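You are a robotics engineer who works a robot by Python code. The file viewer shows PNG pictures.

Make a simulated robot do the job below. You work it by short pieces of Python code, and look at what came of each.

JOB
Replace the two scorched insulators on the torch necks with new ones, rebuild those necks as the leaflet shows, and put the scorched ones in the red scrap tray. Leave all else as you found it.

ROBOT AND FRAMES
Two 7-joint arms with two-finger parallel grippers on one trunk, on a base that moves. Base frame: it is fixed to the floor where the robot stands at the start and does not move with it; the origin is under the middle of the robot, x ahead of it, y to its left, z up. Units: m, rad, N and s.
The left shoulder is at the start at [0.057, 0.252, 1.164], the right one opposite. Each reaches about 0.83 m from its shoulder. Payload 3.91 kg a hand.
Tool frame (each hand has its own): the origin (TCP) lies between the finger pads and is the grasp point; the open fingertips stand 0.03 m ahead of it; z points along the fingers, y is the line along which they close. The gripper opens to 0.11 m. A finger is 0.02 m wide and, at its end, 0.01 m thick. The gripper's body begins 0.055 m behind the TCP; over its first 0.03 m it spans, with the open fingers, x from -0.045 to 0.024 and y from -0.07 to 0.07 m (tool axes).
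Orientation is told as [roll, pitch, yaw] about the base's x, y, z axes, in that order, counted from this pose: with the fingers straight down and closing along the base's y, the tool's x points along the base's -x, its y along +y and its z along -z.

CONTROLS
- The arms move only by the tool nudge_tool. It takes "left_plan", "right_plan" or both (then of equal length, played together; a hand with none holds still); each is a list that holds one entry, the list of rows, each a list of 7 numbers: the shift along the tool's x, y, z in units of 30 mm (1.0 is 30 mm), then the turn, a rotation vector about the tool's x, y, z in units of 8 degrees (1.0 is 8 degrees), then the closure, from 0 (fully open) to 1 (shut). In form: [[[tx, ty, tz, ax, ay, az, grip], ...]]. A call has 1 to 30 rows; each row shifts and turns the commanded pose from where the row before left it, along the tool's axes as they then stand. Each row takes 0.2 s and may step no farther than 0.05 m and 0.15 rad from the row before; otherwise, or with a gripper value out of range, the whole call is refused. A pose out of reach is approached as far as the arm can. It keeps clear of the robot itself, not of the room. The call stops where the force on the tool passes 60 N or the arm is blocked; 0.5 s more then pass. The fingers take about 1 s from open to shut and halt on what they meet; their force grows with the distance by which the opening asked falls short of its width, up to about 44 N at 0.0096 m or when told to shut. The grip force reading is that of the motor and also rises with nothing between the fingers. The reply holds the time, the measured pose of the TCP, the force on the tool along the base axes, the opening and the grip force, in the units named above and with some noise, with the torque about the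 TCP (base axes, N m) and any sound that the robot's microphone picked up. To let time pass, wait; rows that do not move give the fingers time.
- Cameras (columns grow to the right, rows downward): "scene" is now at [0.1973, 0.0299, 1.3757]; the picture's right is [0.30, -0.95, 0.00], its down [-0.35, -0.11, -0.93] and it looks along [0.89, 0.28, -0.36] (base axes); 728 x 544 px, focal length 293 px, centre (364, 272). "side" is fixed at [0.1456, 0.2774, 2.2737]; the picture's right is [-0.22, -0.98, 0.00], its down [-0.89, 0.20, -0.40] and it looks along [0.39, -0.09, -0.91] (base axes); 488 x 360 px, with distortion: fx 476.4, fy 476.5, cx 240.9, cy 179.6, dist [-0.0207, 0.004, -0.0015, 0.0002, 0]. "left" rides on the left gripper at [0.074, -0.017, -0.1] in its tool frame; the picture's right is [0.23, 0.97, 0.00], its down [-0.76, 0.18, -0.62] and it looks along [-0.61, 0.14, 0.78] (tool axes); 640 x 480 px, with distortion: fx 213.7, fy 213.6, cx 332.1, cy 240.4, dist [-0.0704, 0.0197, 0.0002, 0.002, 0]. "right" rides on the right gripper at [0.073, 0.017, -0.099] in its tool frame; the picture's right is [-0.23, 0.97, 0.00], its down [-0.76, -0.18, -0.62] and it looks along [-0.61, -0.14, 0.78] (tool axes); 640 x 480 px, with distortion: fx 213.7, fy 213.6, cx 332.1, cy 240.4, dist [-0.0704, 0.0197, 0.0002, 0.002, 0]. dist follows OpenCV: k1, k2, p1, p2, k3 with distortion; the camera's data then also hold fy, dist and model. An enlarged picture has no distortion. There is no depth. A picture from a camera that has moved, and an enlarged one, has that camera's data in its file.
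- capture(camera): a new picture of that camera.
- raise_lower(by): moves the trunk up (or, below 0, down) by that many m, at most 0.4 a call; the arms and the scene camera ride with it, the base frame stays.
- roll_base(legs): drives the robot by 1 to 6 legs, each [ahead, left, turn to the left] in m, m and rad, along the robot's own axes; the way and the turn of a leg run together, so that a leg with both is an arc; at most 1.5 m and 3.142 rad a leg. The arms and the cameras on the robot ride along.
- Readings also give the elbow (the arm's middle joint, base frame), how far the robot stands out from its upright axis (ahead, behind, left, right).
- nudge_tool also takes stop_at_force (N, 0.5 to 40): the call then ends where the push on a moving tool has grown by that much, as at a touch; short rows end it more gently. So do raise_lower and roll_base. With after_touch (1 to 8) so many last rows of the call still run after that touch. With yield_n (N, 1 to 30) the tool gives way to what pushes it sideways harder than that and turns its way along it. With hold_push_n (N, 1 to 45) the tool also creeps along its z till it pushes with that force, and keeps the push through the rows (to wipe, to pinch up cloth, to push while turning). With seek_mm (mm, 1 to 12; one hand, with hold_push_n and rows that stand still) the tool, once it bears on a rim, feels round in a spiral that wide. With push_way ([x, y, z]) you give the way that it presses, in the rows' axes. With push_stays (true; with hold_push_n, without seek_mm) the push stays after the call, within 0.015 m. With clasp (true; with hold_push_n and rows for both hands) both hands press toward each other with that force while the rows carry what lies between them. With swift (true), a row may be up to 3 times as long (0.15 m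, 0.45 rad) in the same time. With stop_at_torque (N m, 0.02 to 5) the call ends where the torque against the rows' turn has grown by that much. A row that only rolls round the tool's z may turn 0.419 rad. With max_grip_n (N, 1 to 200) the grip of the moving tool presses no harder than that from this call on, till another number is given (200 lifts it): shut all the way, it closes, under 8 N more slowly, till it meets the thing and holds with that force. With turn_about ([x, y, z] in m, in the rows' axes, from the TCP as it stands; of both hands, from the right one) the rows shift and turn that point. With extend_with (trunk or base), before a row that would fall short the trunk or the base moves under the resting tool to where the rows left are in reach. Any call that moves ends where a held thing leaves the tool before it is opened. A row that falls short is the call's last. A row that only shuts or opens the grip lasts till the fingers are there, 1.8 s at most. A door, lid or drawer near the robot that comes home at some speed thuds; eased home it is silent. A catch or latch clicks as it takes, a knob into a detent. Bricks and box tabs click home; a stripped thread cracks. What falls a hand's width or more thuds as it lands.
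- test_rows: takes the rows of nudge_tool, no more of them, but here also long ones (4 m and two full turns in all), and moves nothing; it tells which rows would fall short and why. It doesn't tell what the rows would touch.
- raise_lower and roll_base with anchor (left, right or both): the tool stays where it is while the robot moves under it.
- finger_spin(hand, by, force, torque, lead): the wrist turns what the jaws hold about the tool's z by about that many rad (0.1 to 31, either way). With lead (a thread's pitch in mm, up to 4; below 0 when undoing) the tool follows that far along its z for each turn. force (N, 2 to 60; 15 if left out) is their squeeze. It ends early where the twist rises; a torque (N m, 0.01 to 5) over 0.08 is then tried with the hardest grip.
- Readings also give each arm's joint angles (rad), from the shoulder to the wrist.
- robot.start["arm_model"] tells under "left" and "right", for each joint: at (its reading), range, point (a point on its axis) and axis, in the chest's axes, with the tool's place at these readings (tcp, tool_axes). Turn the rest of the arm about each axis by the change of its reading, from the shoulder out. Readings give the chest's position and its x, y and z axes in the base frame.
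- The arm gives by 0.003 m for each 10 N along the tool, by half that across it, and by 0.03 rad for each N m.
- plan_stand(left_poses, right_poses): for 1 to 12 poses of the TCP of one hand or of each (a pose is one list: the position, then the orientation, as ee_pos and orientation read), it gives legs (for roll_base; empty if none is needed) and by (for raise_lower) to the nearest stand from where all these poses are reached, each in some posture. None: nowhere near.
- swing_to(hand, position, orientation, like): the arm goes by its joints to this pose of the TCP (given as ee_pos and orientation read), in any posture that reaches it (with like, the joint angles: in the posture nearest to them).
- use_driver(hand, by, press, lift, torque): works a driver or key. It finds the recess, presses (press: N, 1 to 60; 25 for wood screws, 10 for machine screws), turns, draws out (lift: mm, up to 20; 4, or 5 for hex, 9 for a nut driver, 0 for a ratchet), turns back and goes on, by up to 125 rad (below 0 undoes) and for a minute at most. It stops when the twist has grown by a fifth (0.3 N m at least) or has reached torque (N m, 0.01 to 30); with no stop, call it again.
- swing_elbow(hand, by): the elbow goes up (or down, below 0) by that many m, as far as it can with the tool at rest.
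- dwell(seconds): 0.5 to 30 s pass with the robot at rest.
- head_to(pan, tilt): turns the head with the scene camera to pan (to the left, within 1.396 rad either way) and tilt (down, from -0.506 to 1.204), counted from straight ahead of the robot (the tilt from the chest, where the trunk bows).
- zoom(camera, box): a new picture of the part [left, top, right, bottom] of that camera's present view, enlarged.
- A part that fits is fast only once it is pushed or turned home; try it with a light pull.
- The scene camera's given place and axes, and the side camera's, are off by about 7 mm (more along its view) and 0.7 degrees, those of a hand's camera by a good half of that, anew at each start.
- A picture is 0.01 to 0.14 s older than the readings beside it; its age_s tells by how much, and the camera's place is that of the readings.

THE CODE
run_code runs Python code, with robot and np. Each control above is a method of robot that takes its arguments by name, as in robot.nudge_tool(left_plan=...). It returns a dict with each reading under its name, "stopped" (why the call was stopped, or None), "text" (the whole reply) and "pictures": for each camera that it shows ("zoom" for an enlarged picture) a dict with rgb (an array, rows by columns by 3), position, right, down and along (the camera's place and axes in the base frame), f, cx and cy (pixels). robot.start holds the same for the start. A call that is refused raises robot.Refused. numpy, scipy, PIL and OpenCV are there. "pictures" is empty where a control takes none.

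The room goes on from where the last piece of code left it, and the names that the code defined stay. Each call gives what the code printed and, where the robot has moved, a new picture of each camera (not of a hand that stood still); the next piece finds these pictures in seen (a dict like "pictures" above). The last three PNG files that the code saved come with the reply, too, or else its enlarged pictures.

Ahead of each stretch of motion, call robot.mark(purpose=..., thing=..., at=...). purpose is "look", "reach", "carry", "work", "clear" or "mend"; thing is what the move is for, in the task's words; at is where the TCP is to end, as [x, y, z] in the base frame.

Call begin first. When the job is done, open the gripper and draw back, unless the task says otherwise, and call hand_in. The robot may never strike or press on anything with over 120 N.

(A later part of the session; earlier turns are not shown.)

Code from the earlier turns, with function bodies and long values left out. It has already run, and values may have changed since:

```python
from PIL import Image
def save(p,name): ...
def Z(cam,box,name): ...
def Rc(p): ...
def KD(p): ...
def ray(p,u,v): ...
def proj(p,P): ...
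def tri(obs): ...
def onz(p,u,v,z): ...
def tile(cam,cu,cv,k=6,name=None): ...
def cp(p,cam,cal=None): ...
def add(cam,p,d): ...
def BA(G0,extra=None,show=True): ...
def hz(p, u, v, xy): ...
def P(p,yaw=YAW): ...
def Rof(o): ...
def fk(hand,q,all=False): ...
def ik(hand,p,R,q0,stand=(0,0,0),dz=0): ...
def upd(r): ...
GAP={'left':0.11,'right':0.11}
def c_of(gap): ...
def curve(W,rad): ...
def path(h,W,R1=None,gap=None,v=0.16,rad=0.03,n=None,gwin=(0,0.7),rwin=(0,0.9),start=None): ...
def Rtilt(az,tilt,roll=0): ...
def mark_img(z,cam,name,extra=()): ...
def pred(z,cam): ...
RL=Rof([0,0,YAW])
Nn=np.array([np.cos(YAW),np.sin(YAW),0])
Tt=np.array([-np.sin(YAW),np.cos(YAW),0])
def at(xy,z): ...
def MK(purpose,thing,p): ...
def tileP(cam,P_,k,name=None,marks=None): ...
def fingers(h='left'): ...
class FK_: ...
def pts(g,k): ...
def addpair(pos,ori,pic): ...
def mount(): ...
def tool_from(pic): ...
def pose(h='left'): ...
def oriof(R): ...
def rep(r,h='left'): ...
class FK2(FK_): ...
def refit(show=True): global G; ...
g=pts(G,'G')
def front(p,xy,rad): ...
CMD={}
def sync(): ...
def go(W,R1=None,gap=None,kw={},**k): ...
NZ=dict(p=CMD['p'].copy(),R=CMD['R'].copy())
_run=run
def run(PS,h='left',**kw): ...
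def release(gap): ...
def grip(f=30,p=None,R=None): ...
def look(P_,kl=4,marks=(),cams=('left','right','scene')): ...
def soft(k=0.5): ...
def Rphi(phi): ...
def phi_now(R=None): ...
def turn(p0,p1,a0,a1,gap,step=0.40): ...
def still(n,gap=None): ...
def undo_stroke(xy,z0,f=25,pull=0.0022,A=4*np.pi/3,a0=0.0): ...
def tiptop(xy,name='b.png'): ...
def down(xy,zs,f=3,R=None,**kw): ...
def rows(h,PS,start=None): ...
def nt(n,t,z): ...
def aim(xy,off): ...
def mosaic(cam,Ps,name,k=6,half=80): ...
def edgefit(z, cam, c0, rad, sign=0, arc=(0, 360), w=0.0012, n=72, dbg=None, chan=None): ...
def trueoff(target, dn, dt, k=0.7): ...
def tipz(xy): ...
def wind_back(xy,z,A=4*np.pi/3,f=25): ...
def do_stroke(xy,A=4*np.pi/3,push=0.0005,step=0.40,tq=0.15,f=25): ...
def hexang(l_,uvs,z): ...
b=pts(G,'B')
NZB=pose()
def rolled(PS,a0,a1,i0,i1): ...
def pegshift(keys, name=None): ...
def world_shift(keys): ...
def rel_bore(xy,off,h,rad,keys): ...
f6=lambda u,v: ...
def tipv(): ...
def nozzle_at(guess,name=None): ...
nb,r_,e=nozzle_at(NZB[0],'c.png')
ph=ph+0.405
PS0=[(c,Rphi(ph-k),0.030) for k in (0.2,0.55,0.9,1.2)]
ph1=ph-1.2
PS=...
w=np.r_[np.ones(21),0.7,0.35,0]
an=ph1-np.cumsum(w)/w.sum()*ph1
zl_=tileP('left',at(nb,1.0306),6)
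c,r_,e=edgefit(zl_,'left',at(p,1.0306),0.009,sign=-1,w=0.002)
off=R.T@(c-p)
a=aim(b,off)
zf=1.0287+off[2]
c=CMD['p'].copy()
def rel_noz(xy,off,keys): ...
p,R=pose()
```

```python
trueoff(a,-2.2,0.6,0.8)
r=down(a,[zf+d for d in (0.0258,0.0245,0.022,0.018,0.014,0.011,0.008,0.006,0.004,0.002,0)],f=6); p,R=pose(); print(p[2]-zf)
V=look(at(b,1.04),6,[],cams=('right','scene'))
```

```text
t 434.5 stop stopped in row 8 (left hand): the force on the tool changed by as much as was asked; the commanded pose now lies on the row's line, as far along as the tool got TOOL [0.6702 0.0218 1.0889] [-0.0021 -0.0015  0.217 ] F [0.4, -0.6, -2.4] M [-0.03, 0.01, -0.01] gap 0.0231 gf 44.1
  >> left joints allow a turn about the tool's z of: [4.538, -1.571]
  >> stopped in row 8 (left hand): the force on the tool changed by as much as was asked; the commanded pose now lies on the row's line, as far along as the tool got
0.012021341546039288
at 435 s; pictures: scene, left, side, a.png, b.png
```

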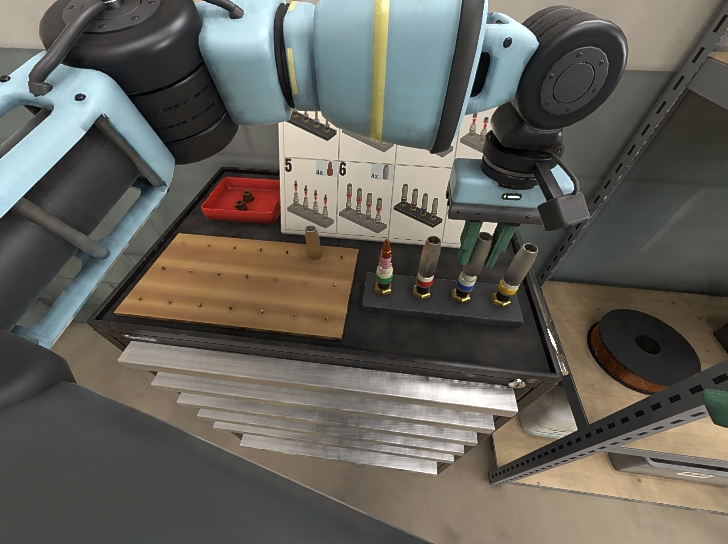

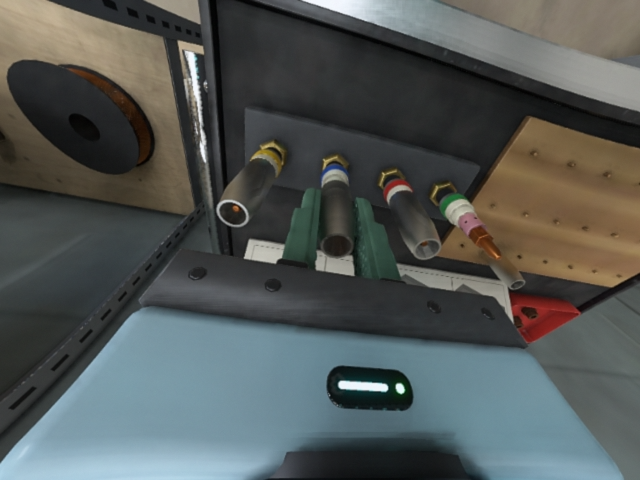

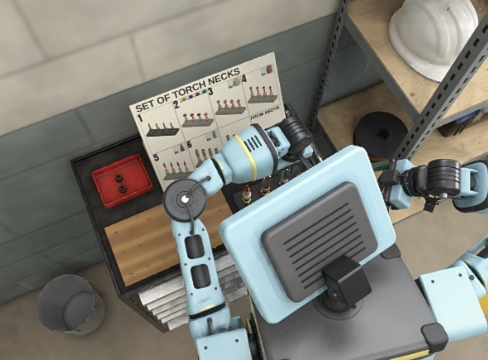

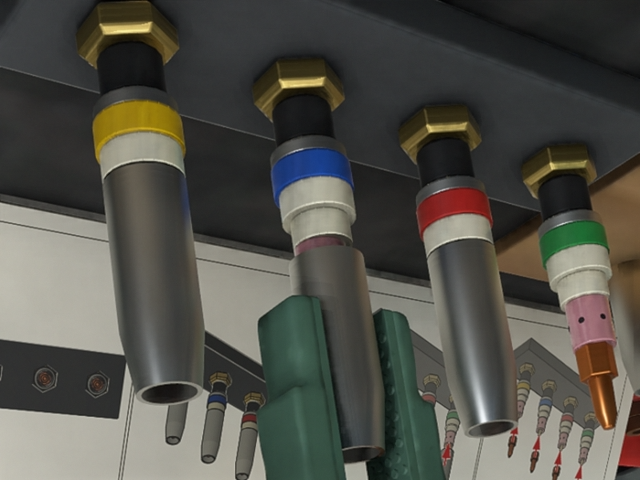

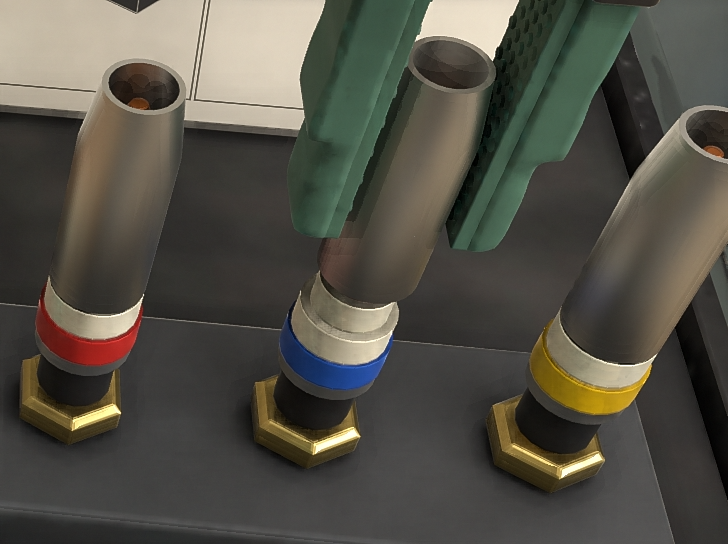

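```python
MK('work','nozzle of the blue torch neck',at(a,zf))
r=down(a,[zf+d for d in (0.009,0.006,0.003,0,-0.002,-0.004,-0.006,-0.0075,-0.009,-0.0105)],f=24); p,R=pose(); print(p[2]-zf)
V=look(at(b,1.04),6,[],cams=('right','scene'))
```

```text
t 436.9 stop None TOOL [0.6707 0.0214 1.0746] [-0.0022 -0.0033  0.2175] F [-1.3, 0.9, 16.0] M [0.08, 0.05, -0.01] gap 0.0231 gf 44.5
  >> left joints allow a turn about the tool's z of: [4.538, -1.571]
  >> heard: snap
-0.0023432215359315833
at 437 s; pictures: scene, left, side, a.png, b.png
```

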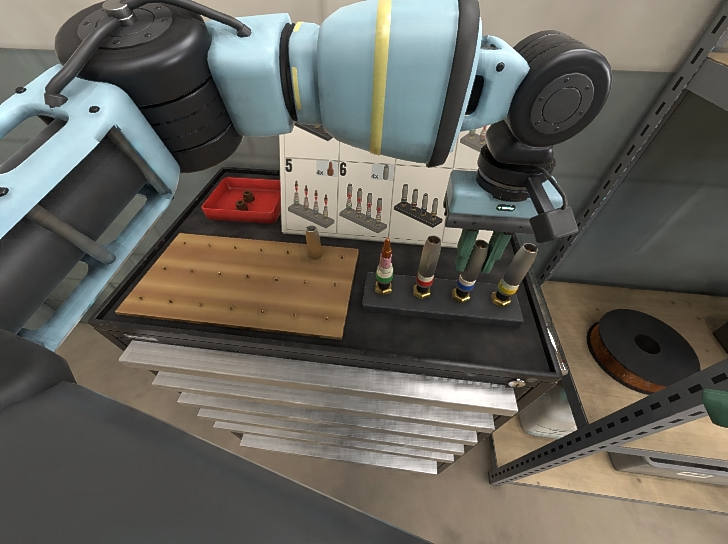

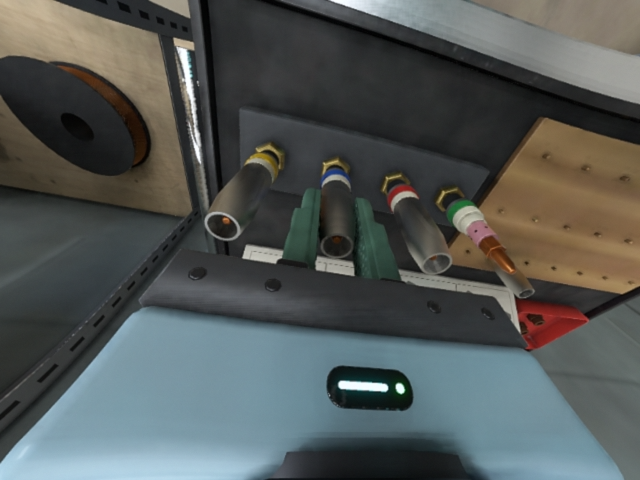

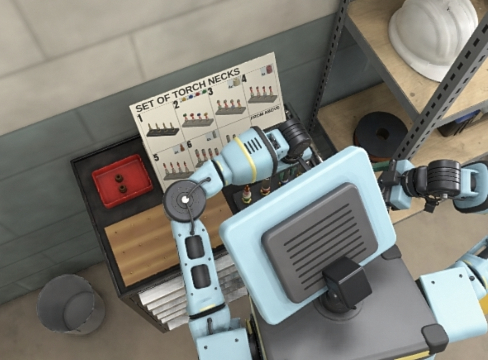

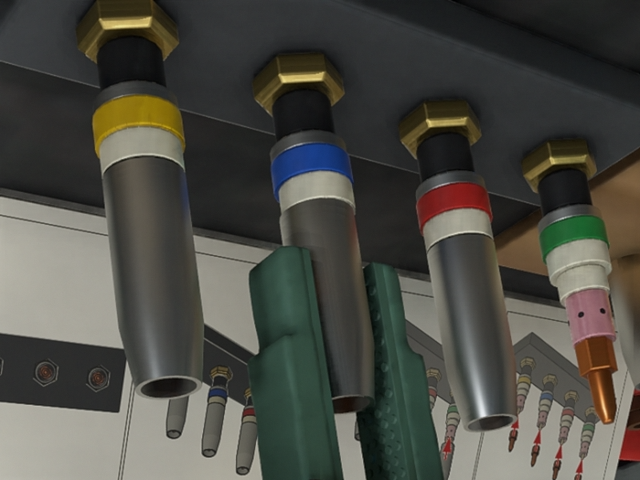

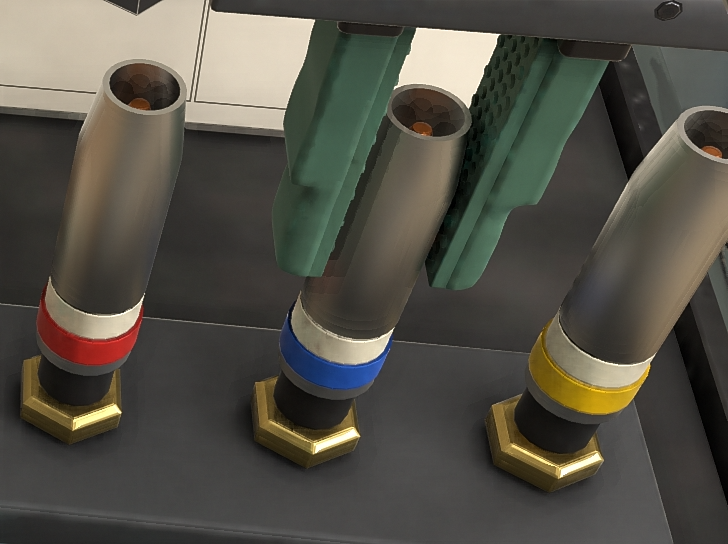

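```python
CMD['p'][2]=1.0750-0.0048
r=run([(at(CMD['p'],1.0735),RL,0.0),(at(CMD['p'],1.0759),RL,0.0)]+[(at(CMD['p'],1.0759),RL,0.0)]*2); print(r.get('left_mean force'))
ng,r_,e=nozzle_at(NZ['p'],'c.png'); print(ng,r_,e,ng-NZ['p']); assert np.linalg.norm((ng-NZ['p'])[:2])<0.004
MK('clear','nozzle on the blue torch neck',at(b,1.14))
r=release(0.038)
MK('reach','nozzle of the green torch neck',at(ng,1.015))
c=CMD['p'].copy()
r=go([at(c,1.152),at(ng,1.14),at(ng,1.0152)],RL,gap=0.038,rad=[0.022,0.05],v=0.17); p,R=pose()
zl_=tileP('left',at(ng,1.0306),6); c,r_,e=edgefit(zl_,'left',at(ng,1.0306),0.009,sign=-1,w=0.002,dbg='a.png'); print(R.T@(c-p),r_,e)
z=tileP('right',at(b,1.05),6,'b.png')
```

```text
t 437.8 stop None TOOL [0.6707 0.0215 1.0746] [-0.0012 -0.0017  0.2173] F [-1.7, -1.0, 3.3] M [-0.05, 0.03, 0.03] gap 0.0231 gf 44.0
  >> left joints allow a turn about the tool's z of: [4.538, -1.571]
[-1.71, 0.21, 3.66]
[0.6862 0.2792 1.0306] 0.007478755587073525 0.045974988477305925 [ 0.0003 -0.001   0.0156]
t 438.8 stop None TOOL [0.6707 0.0215 1.0749] [-0.0011 -0.002   0.2176] F [-0.4, 0.3, 0.5] M [-0.02, 0.01, 0.02] gap 0.0379 gf 0.1
  >> left joints allow a turn about the tool's z of: [4.538, -1.571]
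t 442.8 stop None TOOL [0.6879 0.2802 1.0119] [-0.0005 -0.002   0.2195] F [0.7, -0.4, -0.3] M [0.0, -0.01, 0.01] gap 0.0379 gf 0.0
  >> left joints allow a turn about the tool's z of: [4.014, -1.745]
[ 0.0022 -0.0011 -0.0187] 0.008933429060387809 0.3019905120042032
at 443 s; pictures: scene, left, side, c.png, a.png, b.png
```

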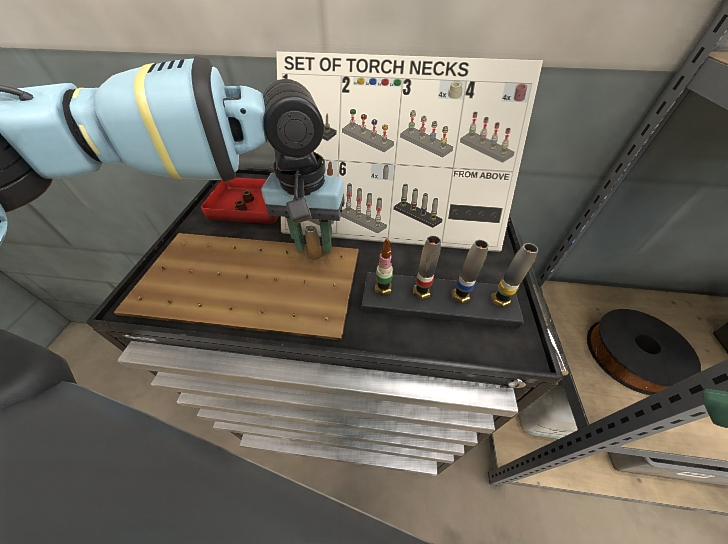

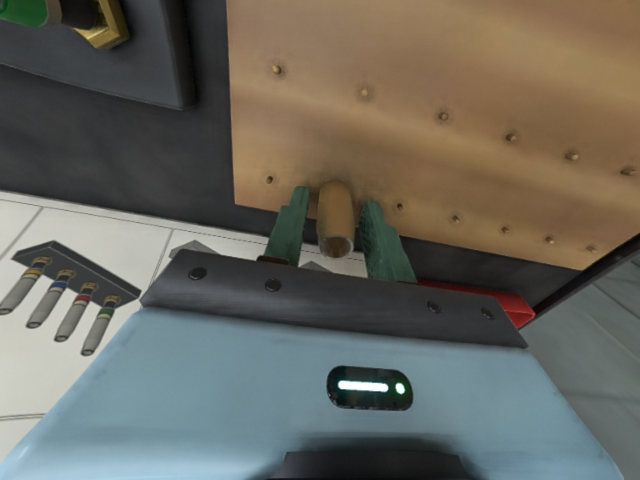

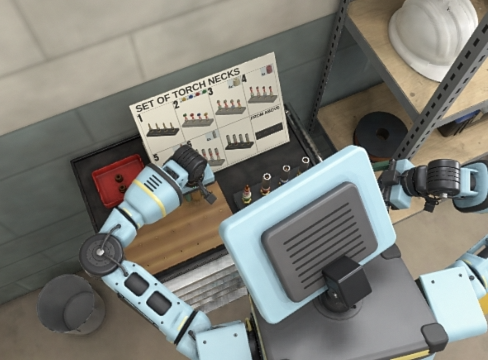

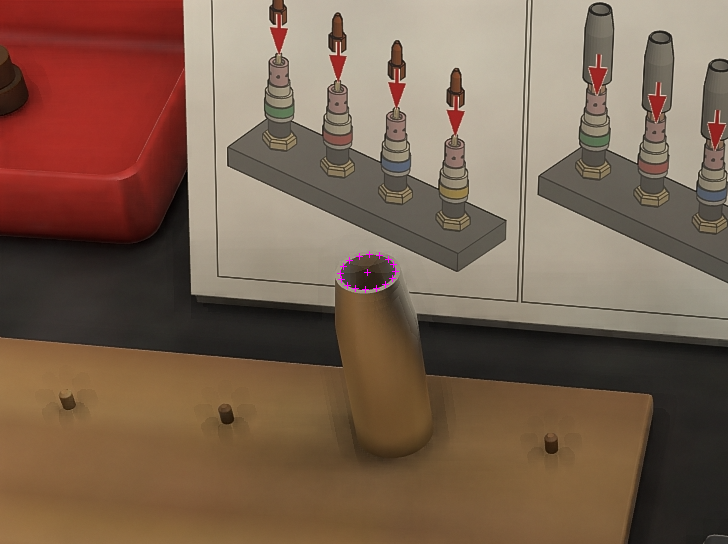

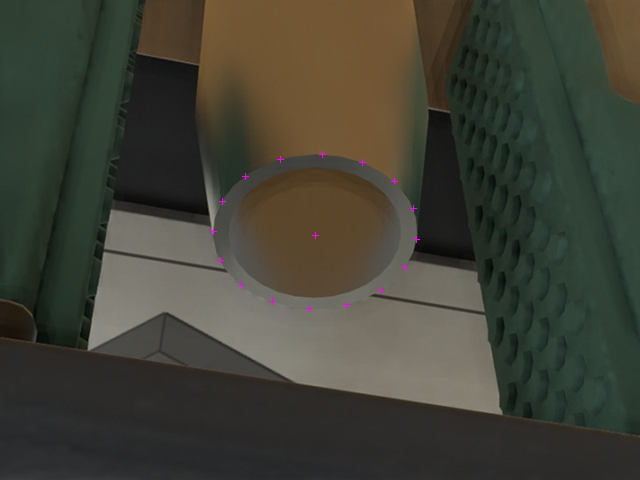

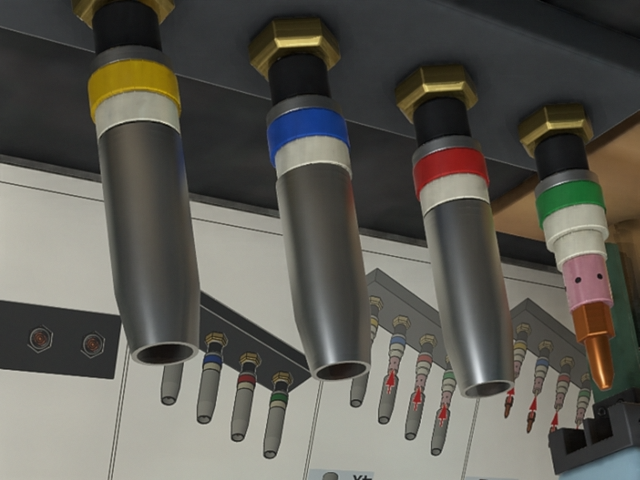

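```python
trueoff(ng,1.7,0.9,0.8); CMD['p'][2]=1.0132
r=grip(f=44,p=at(ng,1.0152),R=RL); p,R=pose()
zl_=tileP('left',at(ng,1.0306),6); c,r_,e=edgefit(zl_,'left',at(p,1.0306),0.0075,sign=1,w=0.0012,dbg='c.png'); off=R.T@(c-p); print(off,r_,e); assert abs(off[0])<0.003; off[1]=0; off[2]=p[2]-0.9678
a=aim(g,off); zf=1.0287+off[2]
MK('carry','nozzle of the green torch neck',at(a,zf))
c=CMD['p'].copy()
r=go([at(c,1.165),at(a,1.172),at(a,1.062+off[2])],RL,rad=[0.045,0.022],v=0.16)
V=rel_noz(g,off,'RB'); p,R=pose(); print('rep',(p-a)@Nn,(p-a)@Tt)
```

```text
t 443.4 stop None TOOL [0.6874 0.2801 1.0139] [ 0.0003 -0.0026  0.2172] F [0.2, -0.8, -0.1] M [0.02, 0.03, -0.02] gap 0.0227 gf 44.0
  >> left joints allow a turn about the tool's z of: [4.189, -1.745]
[ 0.0004 -0.0002 -0.0167] 0.007538803731275191 0.030896276978608764
t 446.8 stop None TOOL [0.6427 0.1389 1.1067] [-0.0005 -0.0031  0.2183] F [0.9, -0.2, -0.8] M [-0.01, 0.04, -0.03] gap 0.0227 gf 43.9
  >> left joints allow a turn about the tool's z of: [4.538, -1.571]
    R 0.01 1.27 8.93 0.022
    B -0.06 2.38 8.86 0.025
left -1.08 -1.35 0.008956487092888139 0.32047983315576944 [-0.0005 -0.0031  0.2183]
rep -0.0012253431130069066 0.000739804815221792
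at 447 s; pictures: scene, left, side, a.png, b.png, c.png
```

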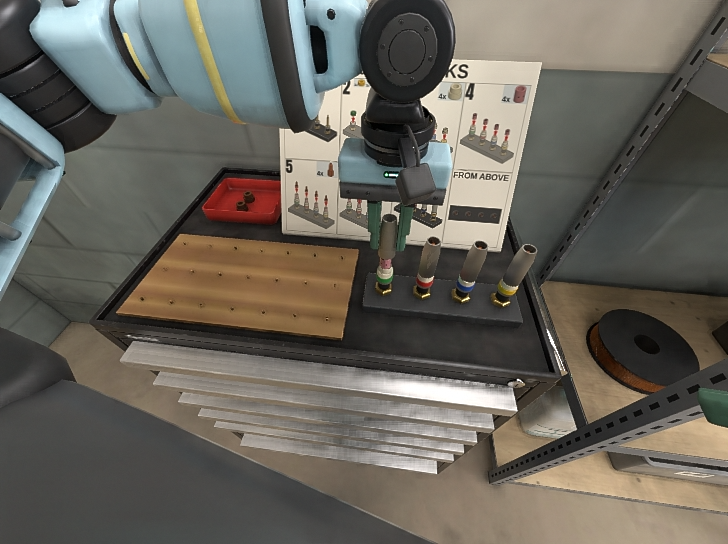

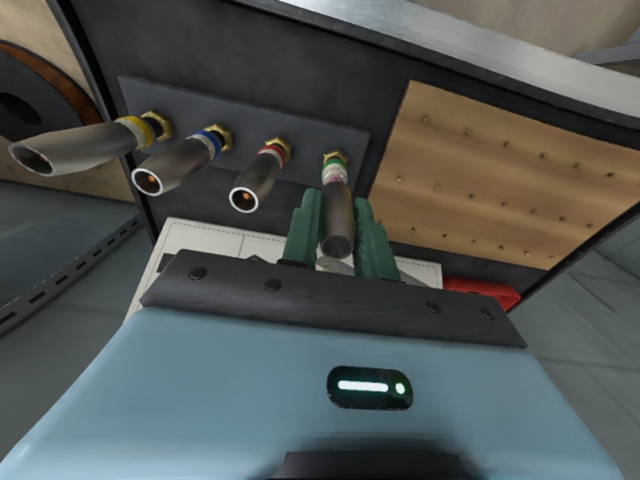

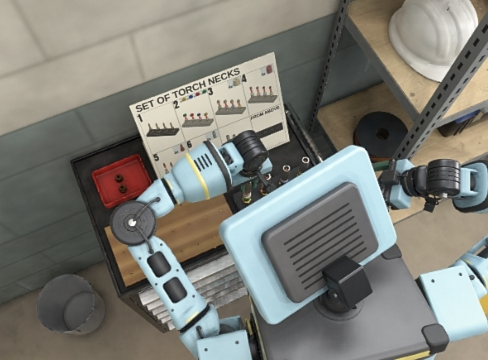

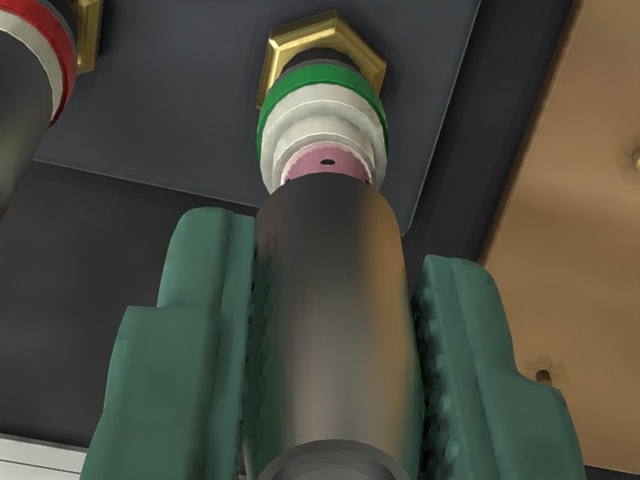

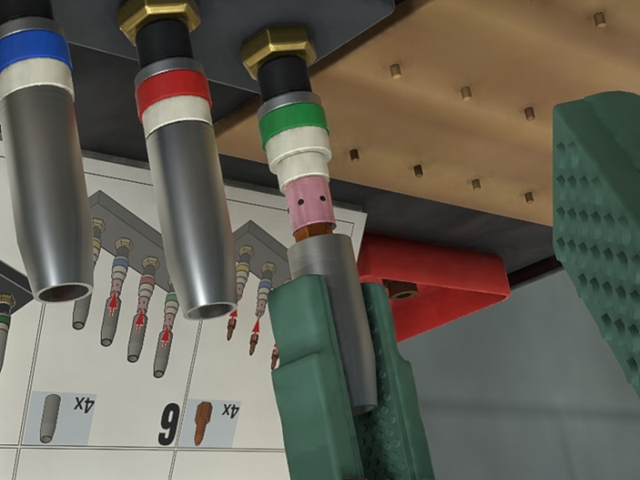

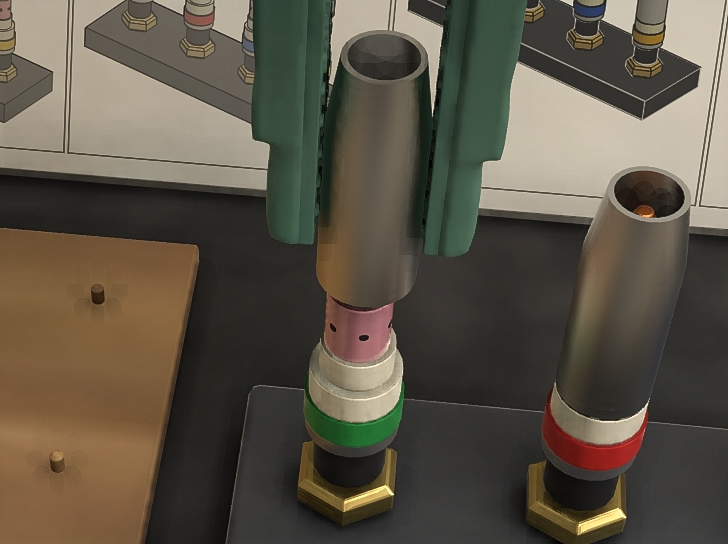

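```python
trueoff(a,-1.4,0.2,0.85)
r=down(a,[zf+d for d in (0.031,0.0285,0.026,0.022,0.018,0.014,0.011,0.008,0.006,0.004,0.002,0)],f=6); p,R=pose(); print(p[2]-zf)
if p[2]-zf<0.016:
    MK('work','nozzle of the green torch neck',at(a,zf))
    r=down(a,[zf+d for d in (0.009,0.006,0.003,0,-0.002,-0.004,-0.006,-0.0075,-0.009,-0.0105)],f=24); p,R=pose(); print(p[2]-zf)
V=look(at(g,1.04),6,[],cams=('right','scene'))
```

```text
t 448.6 stop stopped in row 7 (left hand): the force on the tool changed by as much as was asked; the commanded pose now lies on the row's line, as far along as the tool got TOOL [0.6442 0.1386 1.0924] [ 0.0033 -0.0009  0.2175] F [-0.9, 3.1, -4.0] M [0.15, 0.0, -0.03] gap 0.0227 gf 43.9
  >> left joints allow a turn about the tool's z of: [4.538, -1.571]
  >> stopped in row 7 (left hand): the force on the tool changed by as much as was asked; the commanded pose now lies on the row's line, as far along as the tool got
0.017630565327538372
at 449 s; pictures: scene, left, side, a.png, b.png
```

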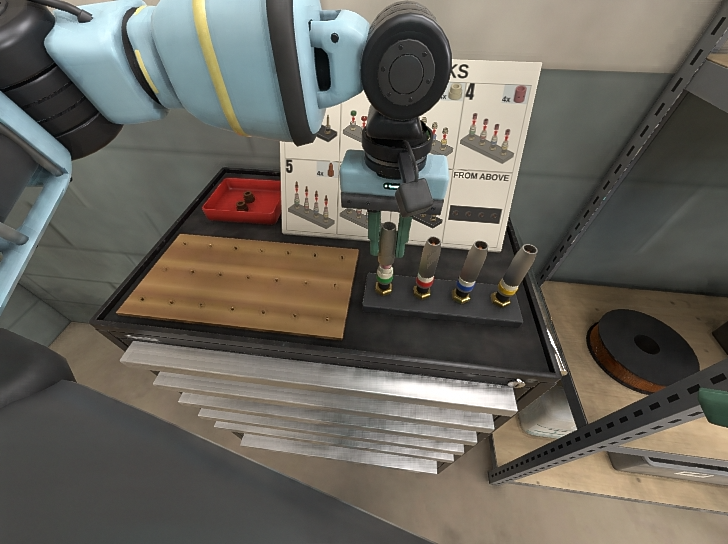

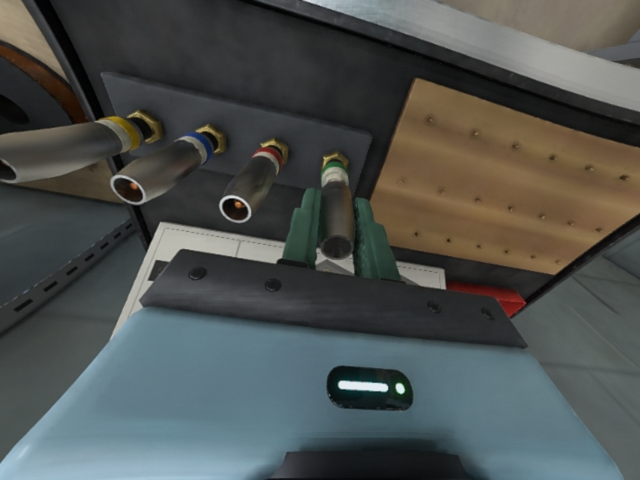

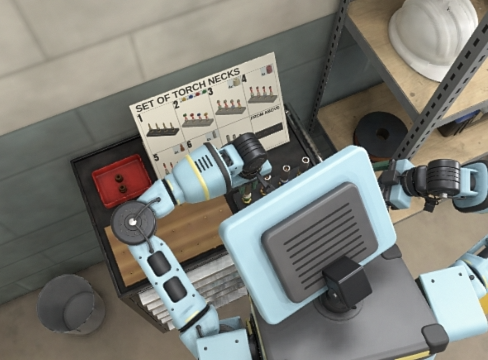

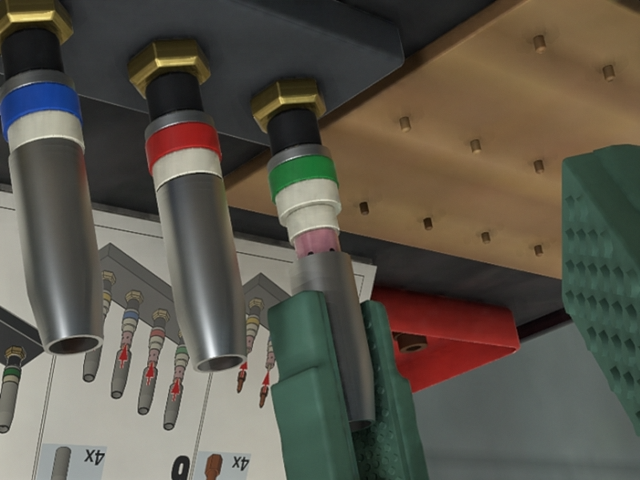

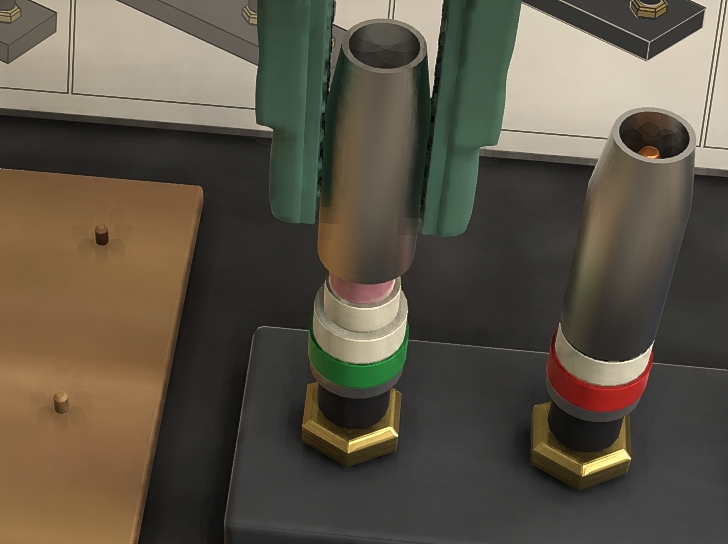

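```python
MK('work','nozzle of the green torch neck',at(a,zf))
a2=a+Tt*0.0005
r=down(a2,[zf+d for d in (0.0155,0.012,0.009,0.006,0.003,0,-0.002,-0.004,-0.006,-0.0075,-0.009)],f=26); p,R=pose(); print(p[2]-zf)
V=look(at(g,1.04),6,[],cams=('right','scene'))
```

```text
t 451.4 stop stopped in row 11 (left hand): the force on the tool changed by as much as was asked; the commanded pose now lies on the row's line, as far along as the tool got TOOL [0.6446 0.14   1.0819] [0.0029 0.0022 0.2188] F [-2.6, 3.0, -1.3] M [0.09, 0.12, -0.03] gap 0.0227 gf 43.8
  >> left joints allow a turn about the tool's z of: [4.538, -1.571]
  >> stopped in row 11 (left hand): the force on the tool changed by as much as was asked; the commanded pose now lies on the row's line, as far along as the tool got
0.007091918599583691
at 451 s; pictures: scene, left, side, a.png, b.png
```

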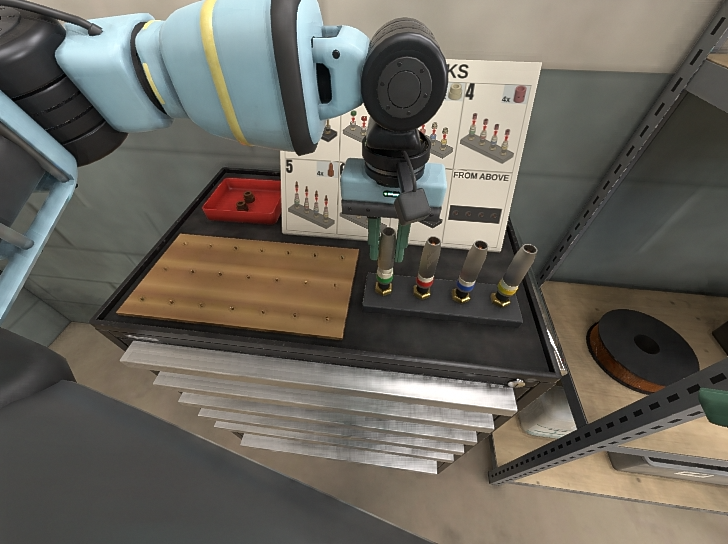

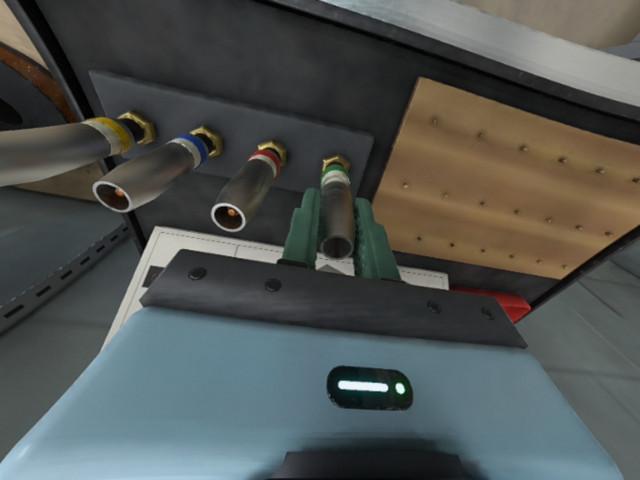

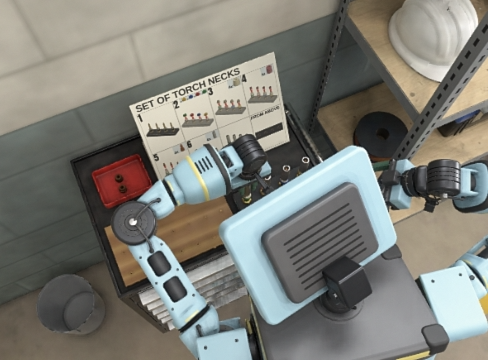

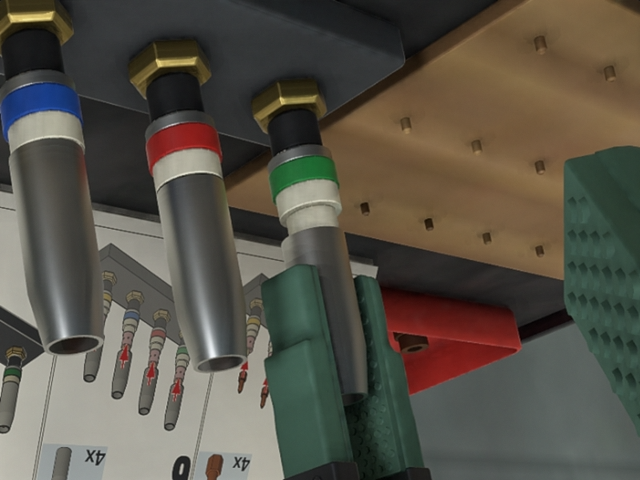

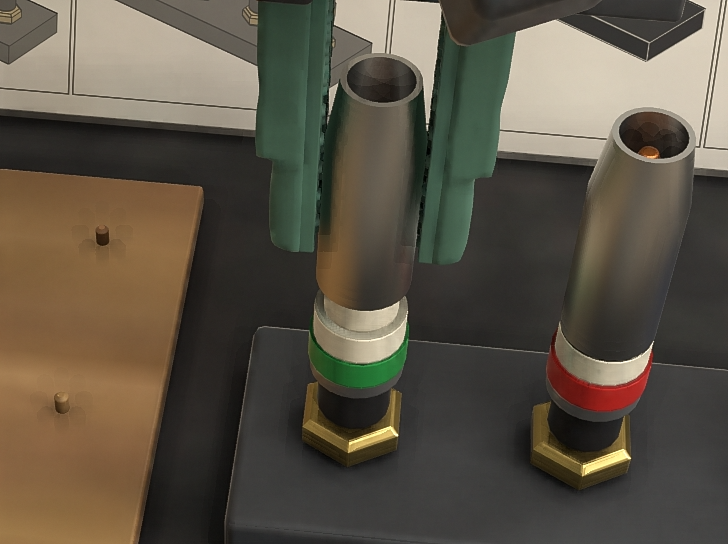

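```python
a3=a2+Tt*0.0008-Nn*0.0005
r=down(a3,[zf+d for d in (0.0078,0.006,0.004,0.002,0,-0.002,-0.004,-0.006,-0.0075,-0.009)],f=23); p,R=pose(); print(p[2]-zf)
V=look(at(g,1.04),6,[],cams=('right','scene'))
```

```text
t 453.6 stop stopped in row 8 (left hand): the force on the tool changed by as much as was asked; the commanded pose now lies on the row's line, as far along as the tool got TOOL [0.6458 0.1391 1.0804] [-0.0018 -0.002   0.2169] F [-2.2, -0.8, -0.9] M [0.04, 0.1, 0.0] gap 0.0227 gf 43.5
  >> left joints allow a turn about the tool's z of: [4.538, -1.571]
  >> stopped in row 8 (left hand): the force on the tool changed by as much as was asked; the commanded pose now lies on the row's line, as far along as the tool got
0.0056345578987408995
at 454 s; pictures: scene, side, a.png, b.png
```

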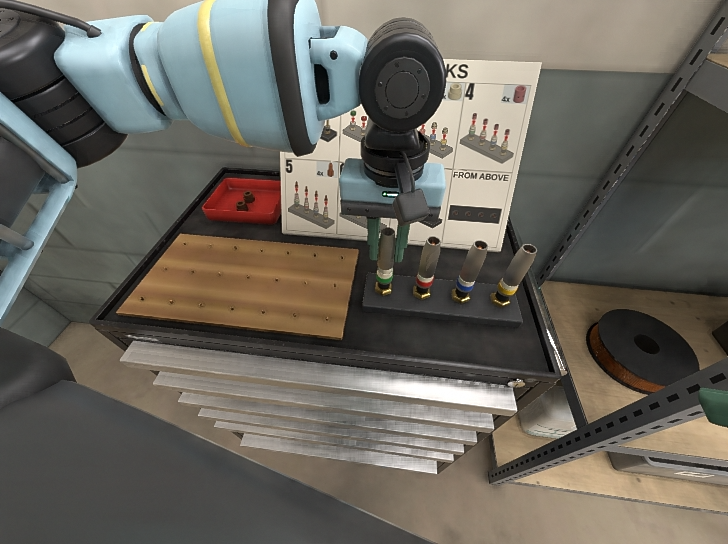

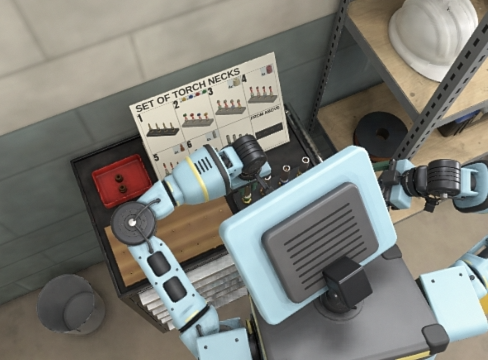

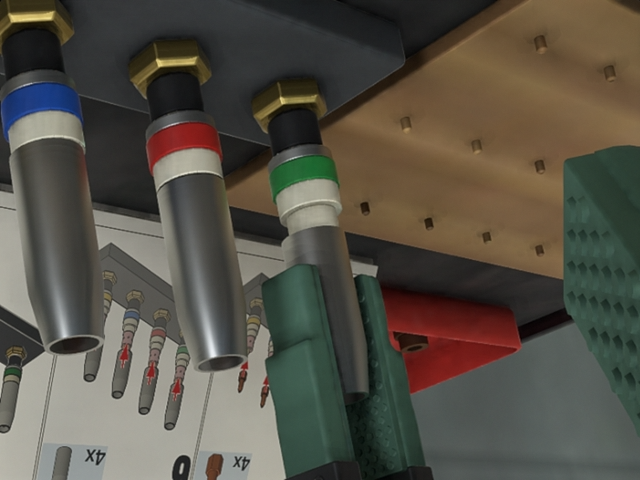

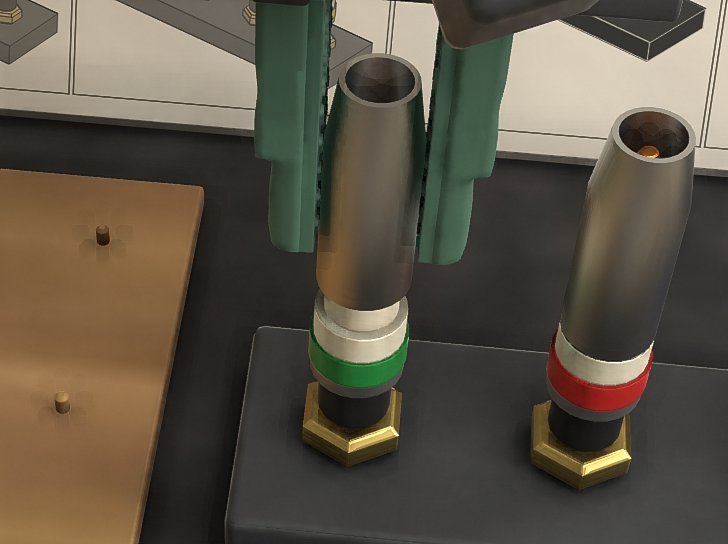

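```python
zR3=tileP('right',at(g,1.04),6); Image.fromarray(zR3['rgb'][140:290,250:380].astype(np.uint8)).resize((910,1050),Image.BICUBIC).save('c.png')
a4=a3-Nn*0.0014
z1=CMD['p'][2]
r=down(a4,[z1+d for d in (0.002,0.002,0.0,-0.002,-0.004,-0.006,-0.008,-0.010,-0.012,-0.014,-0.0155)],f=21); p,R=pose(); print(p[2]-zf)
V=look(at(g,1.04),6,[],cams=('right','scene'))
```

```text
t 456.0 stop stopped in row 10 (left hand): the force on the tool changed by as much as was asked; the commanded pose now lies on the row's line, as far along as the tool got TOOL [0.6458 0.1401 1.0816] [-0.0042 -0.0105  0.2206] F [1.5, 0.3, 0.1] M [0.04, -0.08, 0.02] gap 0.0227 gf 44.1
  >> left joints allow a turn about the tool's z of: [4.538, -1.571]
  >> stopped in row 10 (left hand): the force on the tool changed by as much as was asked; the commanded pose now lies on the row's line, as far along as the tool got
0.006821826091742089
at 456 s; pictures: scene, side, c.png, a.png, b.png
```

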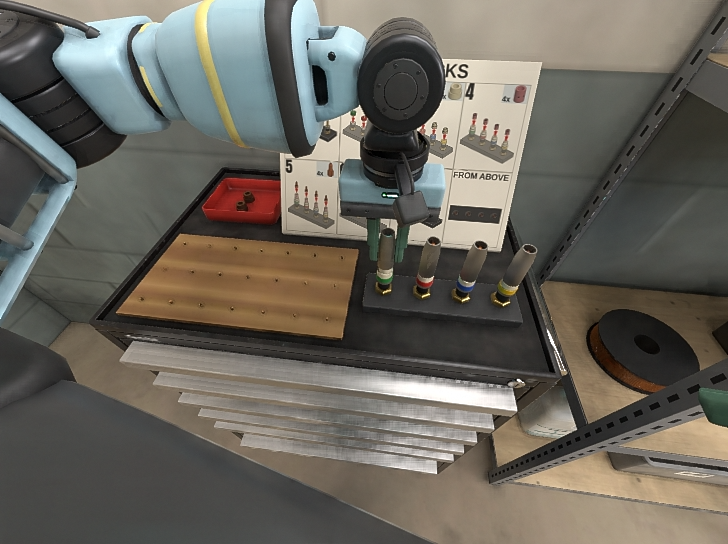

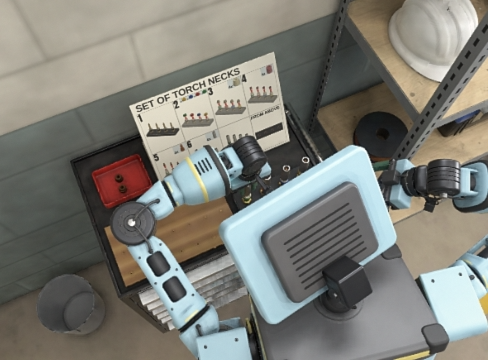

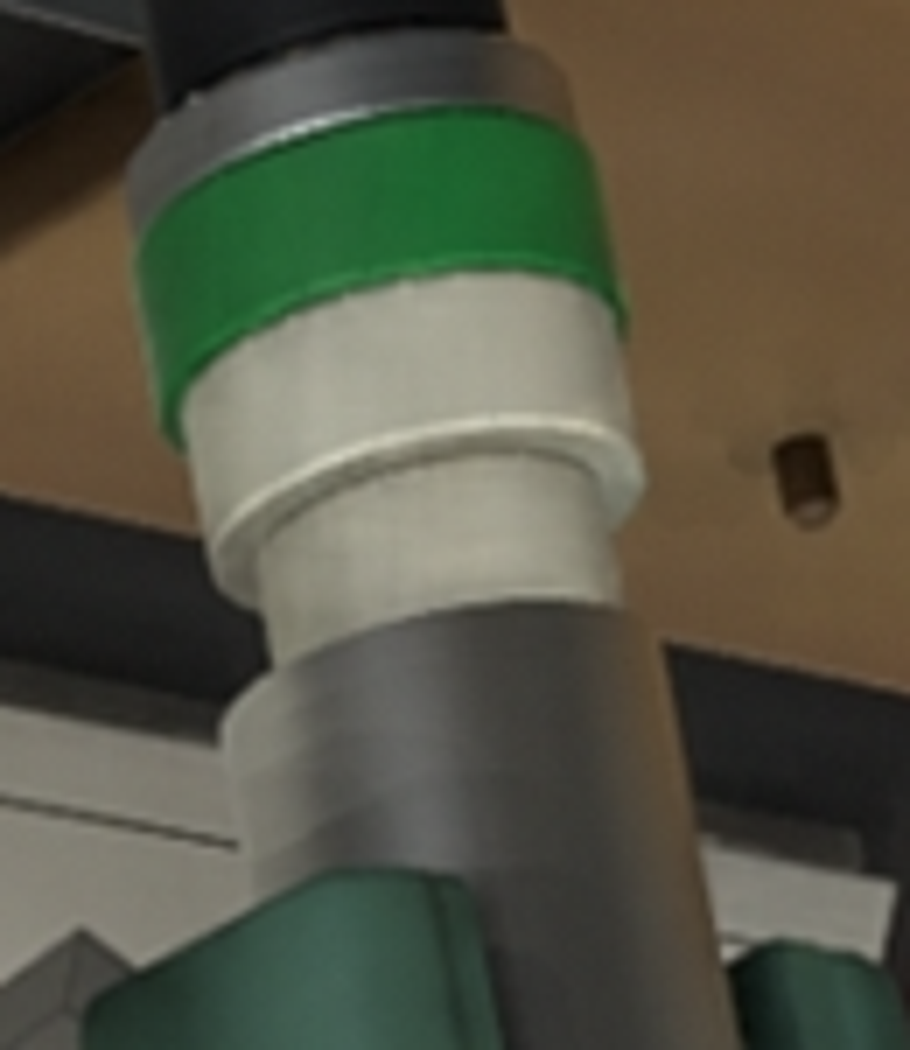

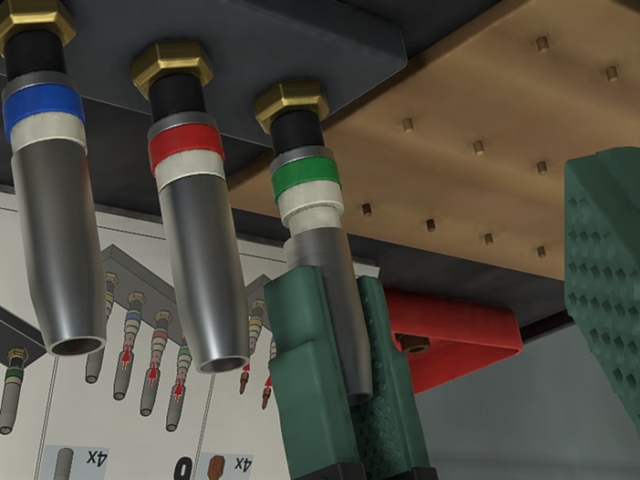

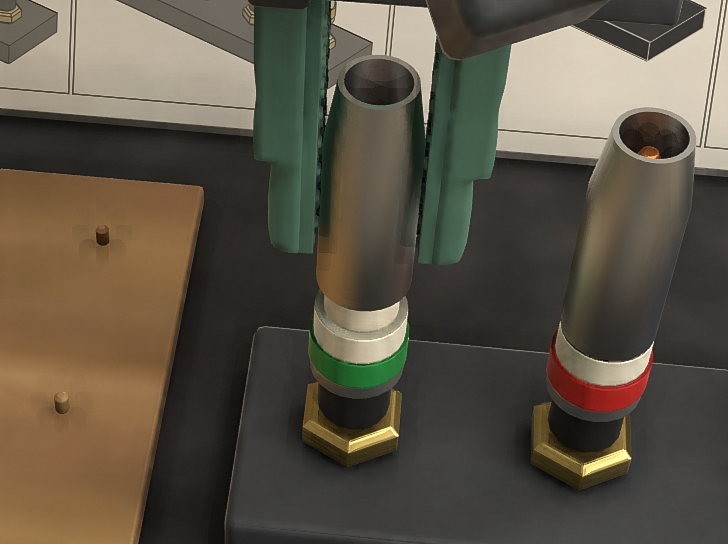

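```python
MK('work','nozzle of the green torch neck',at(a,zf))
c=CMD['p'].copy()+Nn*0.0006
PS=[(c,RL,0.0)]*2+[(c,Rphi(-k),0.0) for k in np.linspace(0.1,1.25,10)]
r=_run(PS,hold_push_n=16,stop_at_torque=0.3); p,R=pose(); print(p[2]-zf,phi_now(R),r['text'].split('head pan')[1])
V=look(at(g,1.04),6,[],cams=('right','scene'))
```

```text
t 460.0 stop None TOOL [0.6426 0.139  1.0733] [-0.007  -0.0028  1.458 ] F [-0.3, 3.5, 14.8] M [0.13, 0.1, -0.24] gap 0.0227 gf 44.0
  >> left joints allow a turn about the tool's z of: [5.76, -0.175]
  >> heard: snap
-0.0015032266742642797 -1.2409667474829011 , tilt: [0.351, 0.848]
heard: snap
at 460 s; pictures: scene, left, side, a.png, b.png
```

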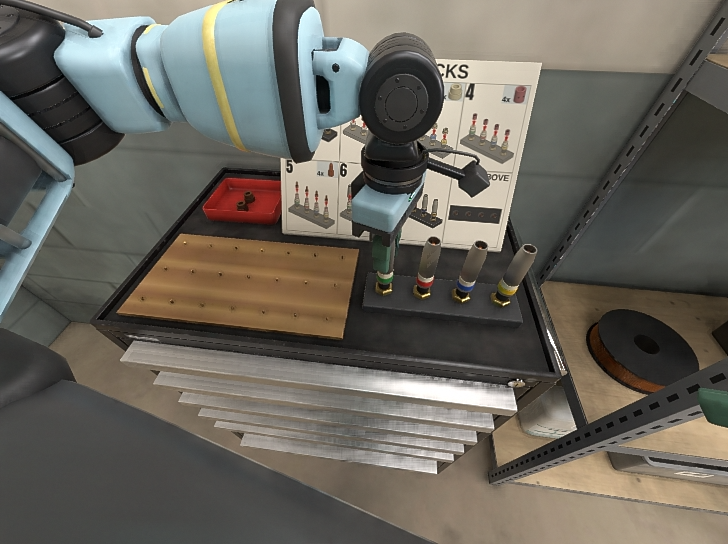

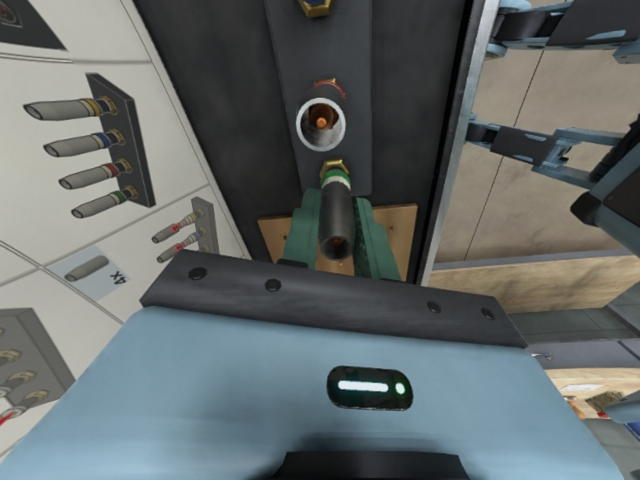

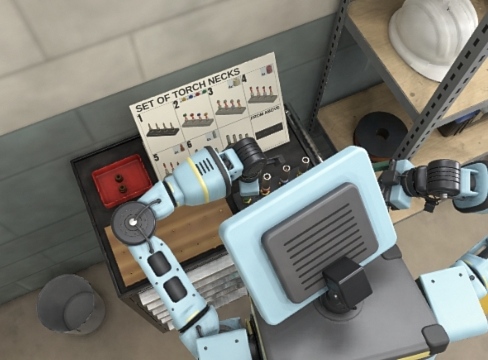

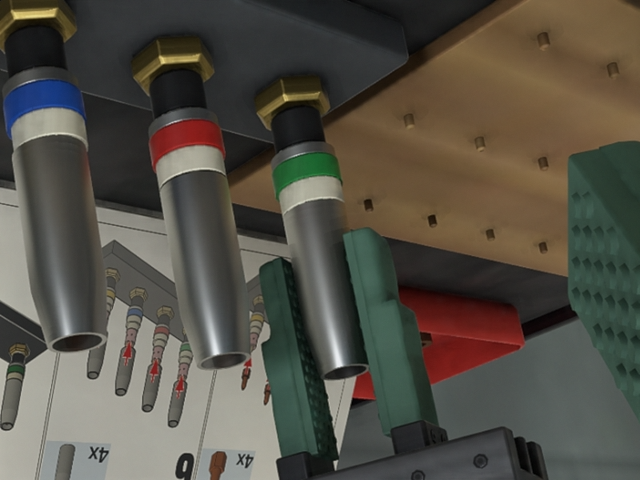

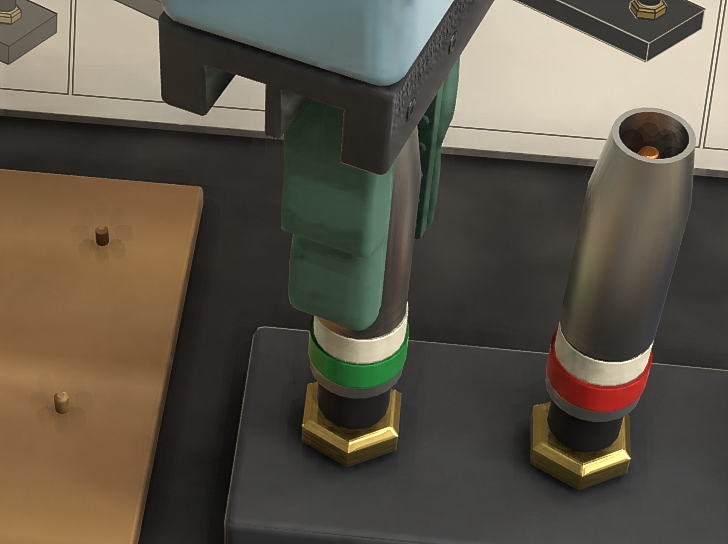

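```python
print(CMD)
print(pose())
```

```text
{'p': array([0.6425, 0.1395, 1.0816]), 'R': array([[-0.1036, -0.9946,  0.    ],
       [-0.9946,  0.1036,  0.    ],
       [ 0.    ,  0.    , -1.    ]])}
(array([0.6426, 0.139 , 1.0733]), array([[-0.1126, -0.9936,  0.0073],
       [-0.9936,  0.1126,  0.002 ],
       [-0.0028, -0.007 , -1.    ]]))
at 460 s; pictures: none, as the robot has not moved
```

```python
print(GAP, RL)
o=look(at(g,1.045),3)
```

```text
{'left': 0.0, 'right': np.float64(0.11)} [[-0.9765 -0.2153  0.    ]
 [-0.2153  0.9765  0.    ]
 [ 0.      0.     -1.    ]]
at 460 s; pictures: a.png, b.png, c.png
```

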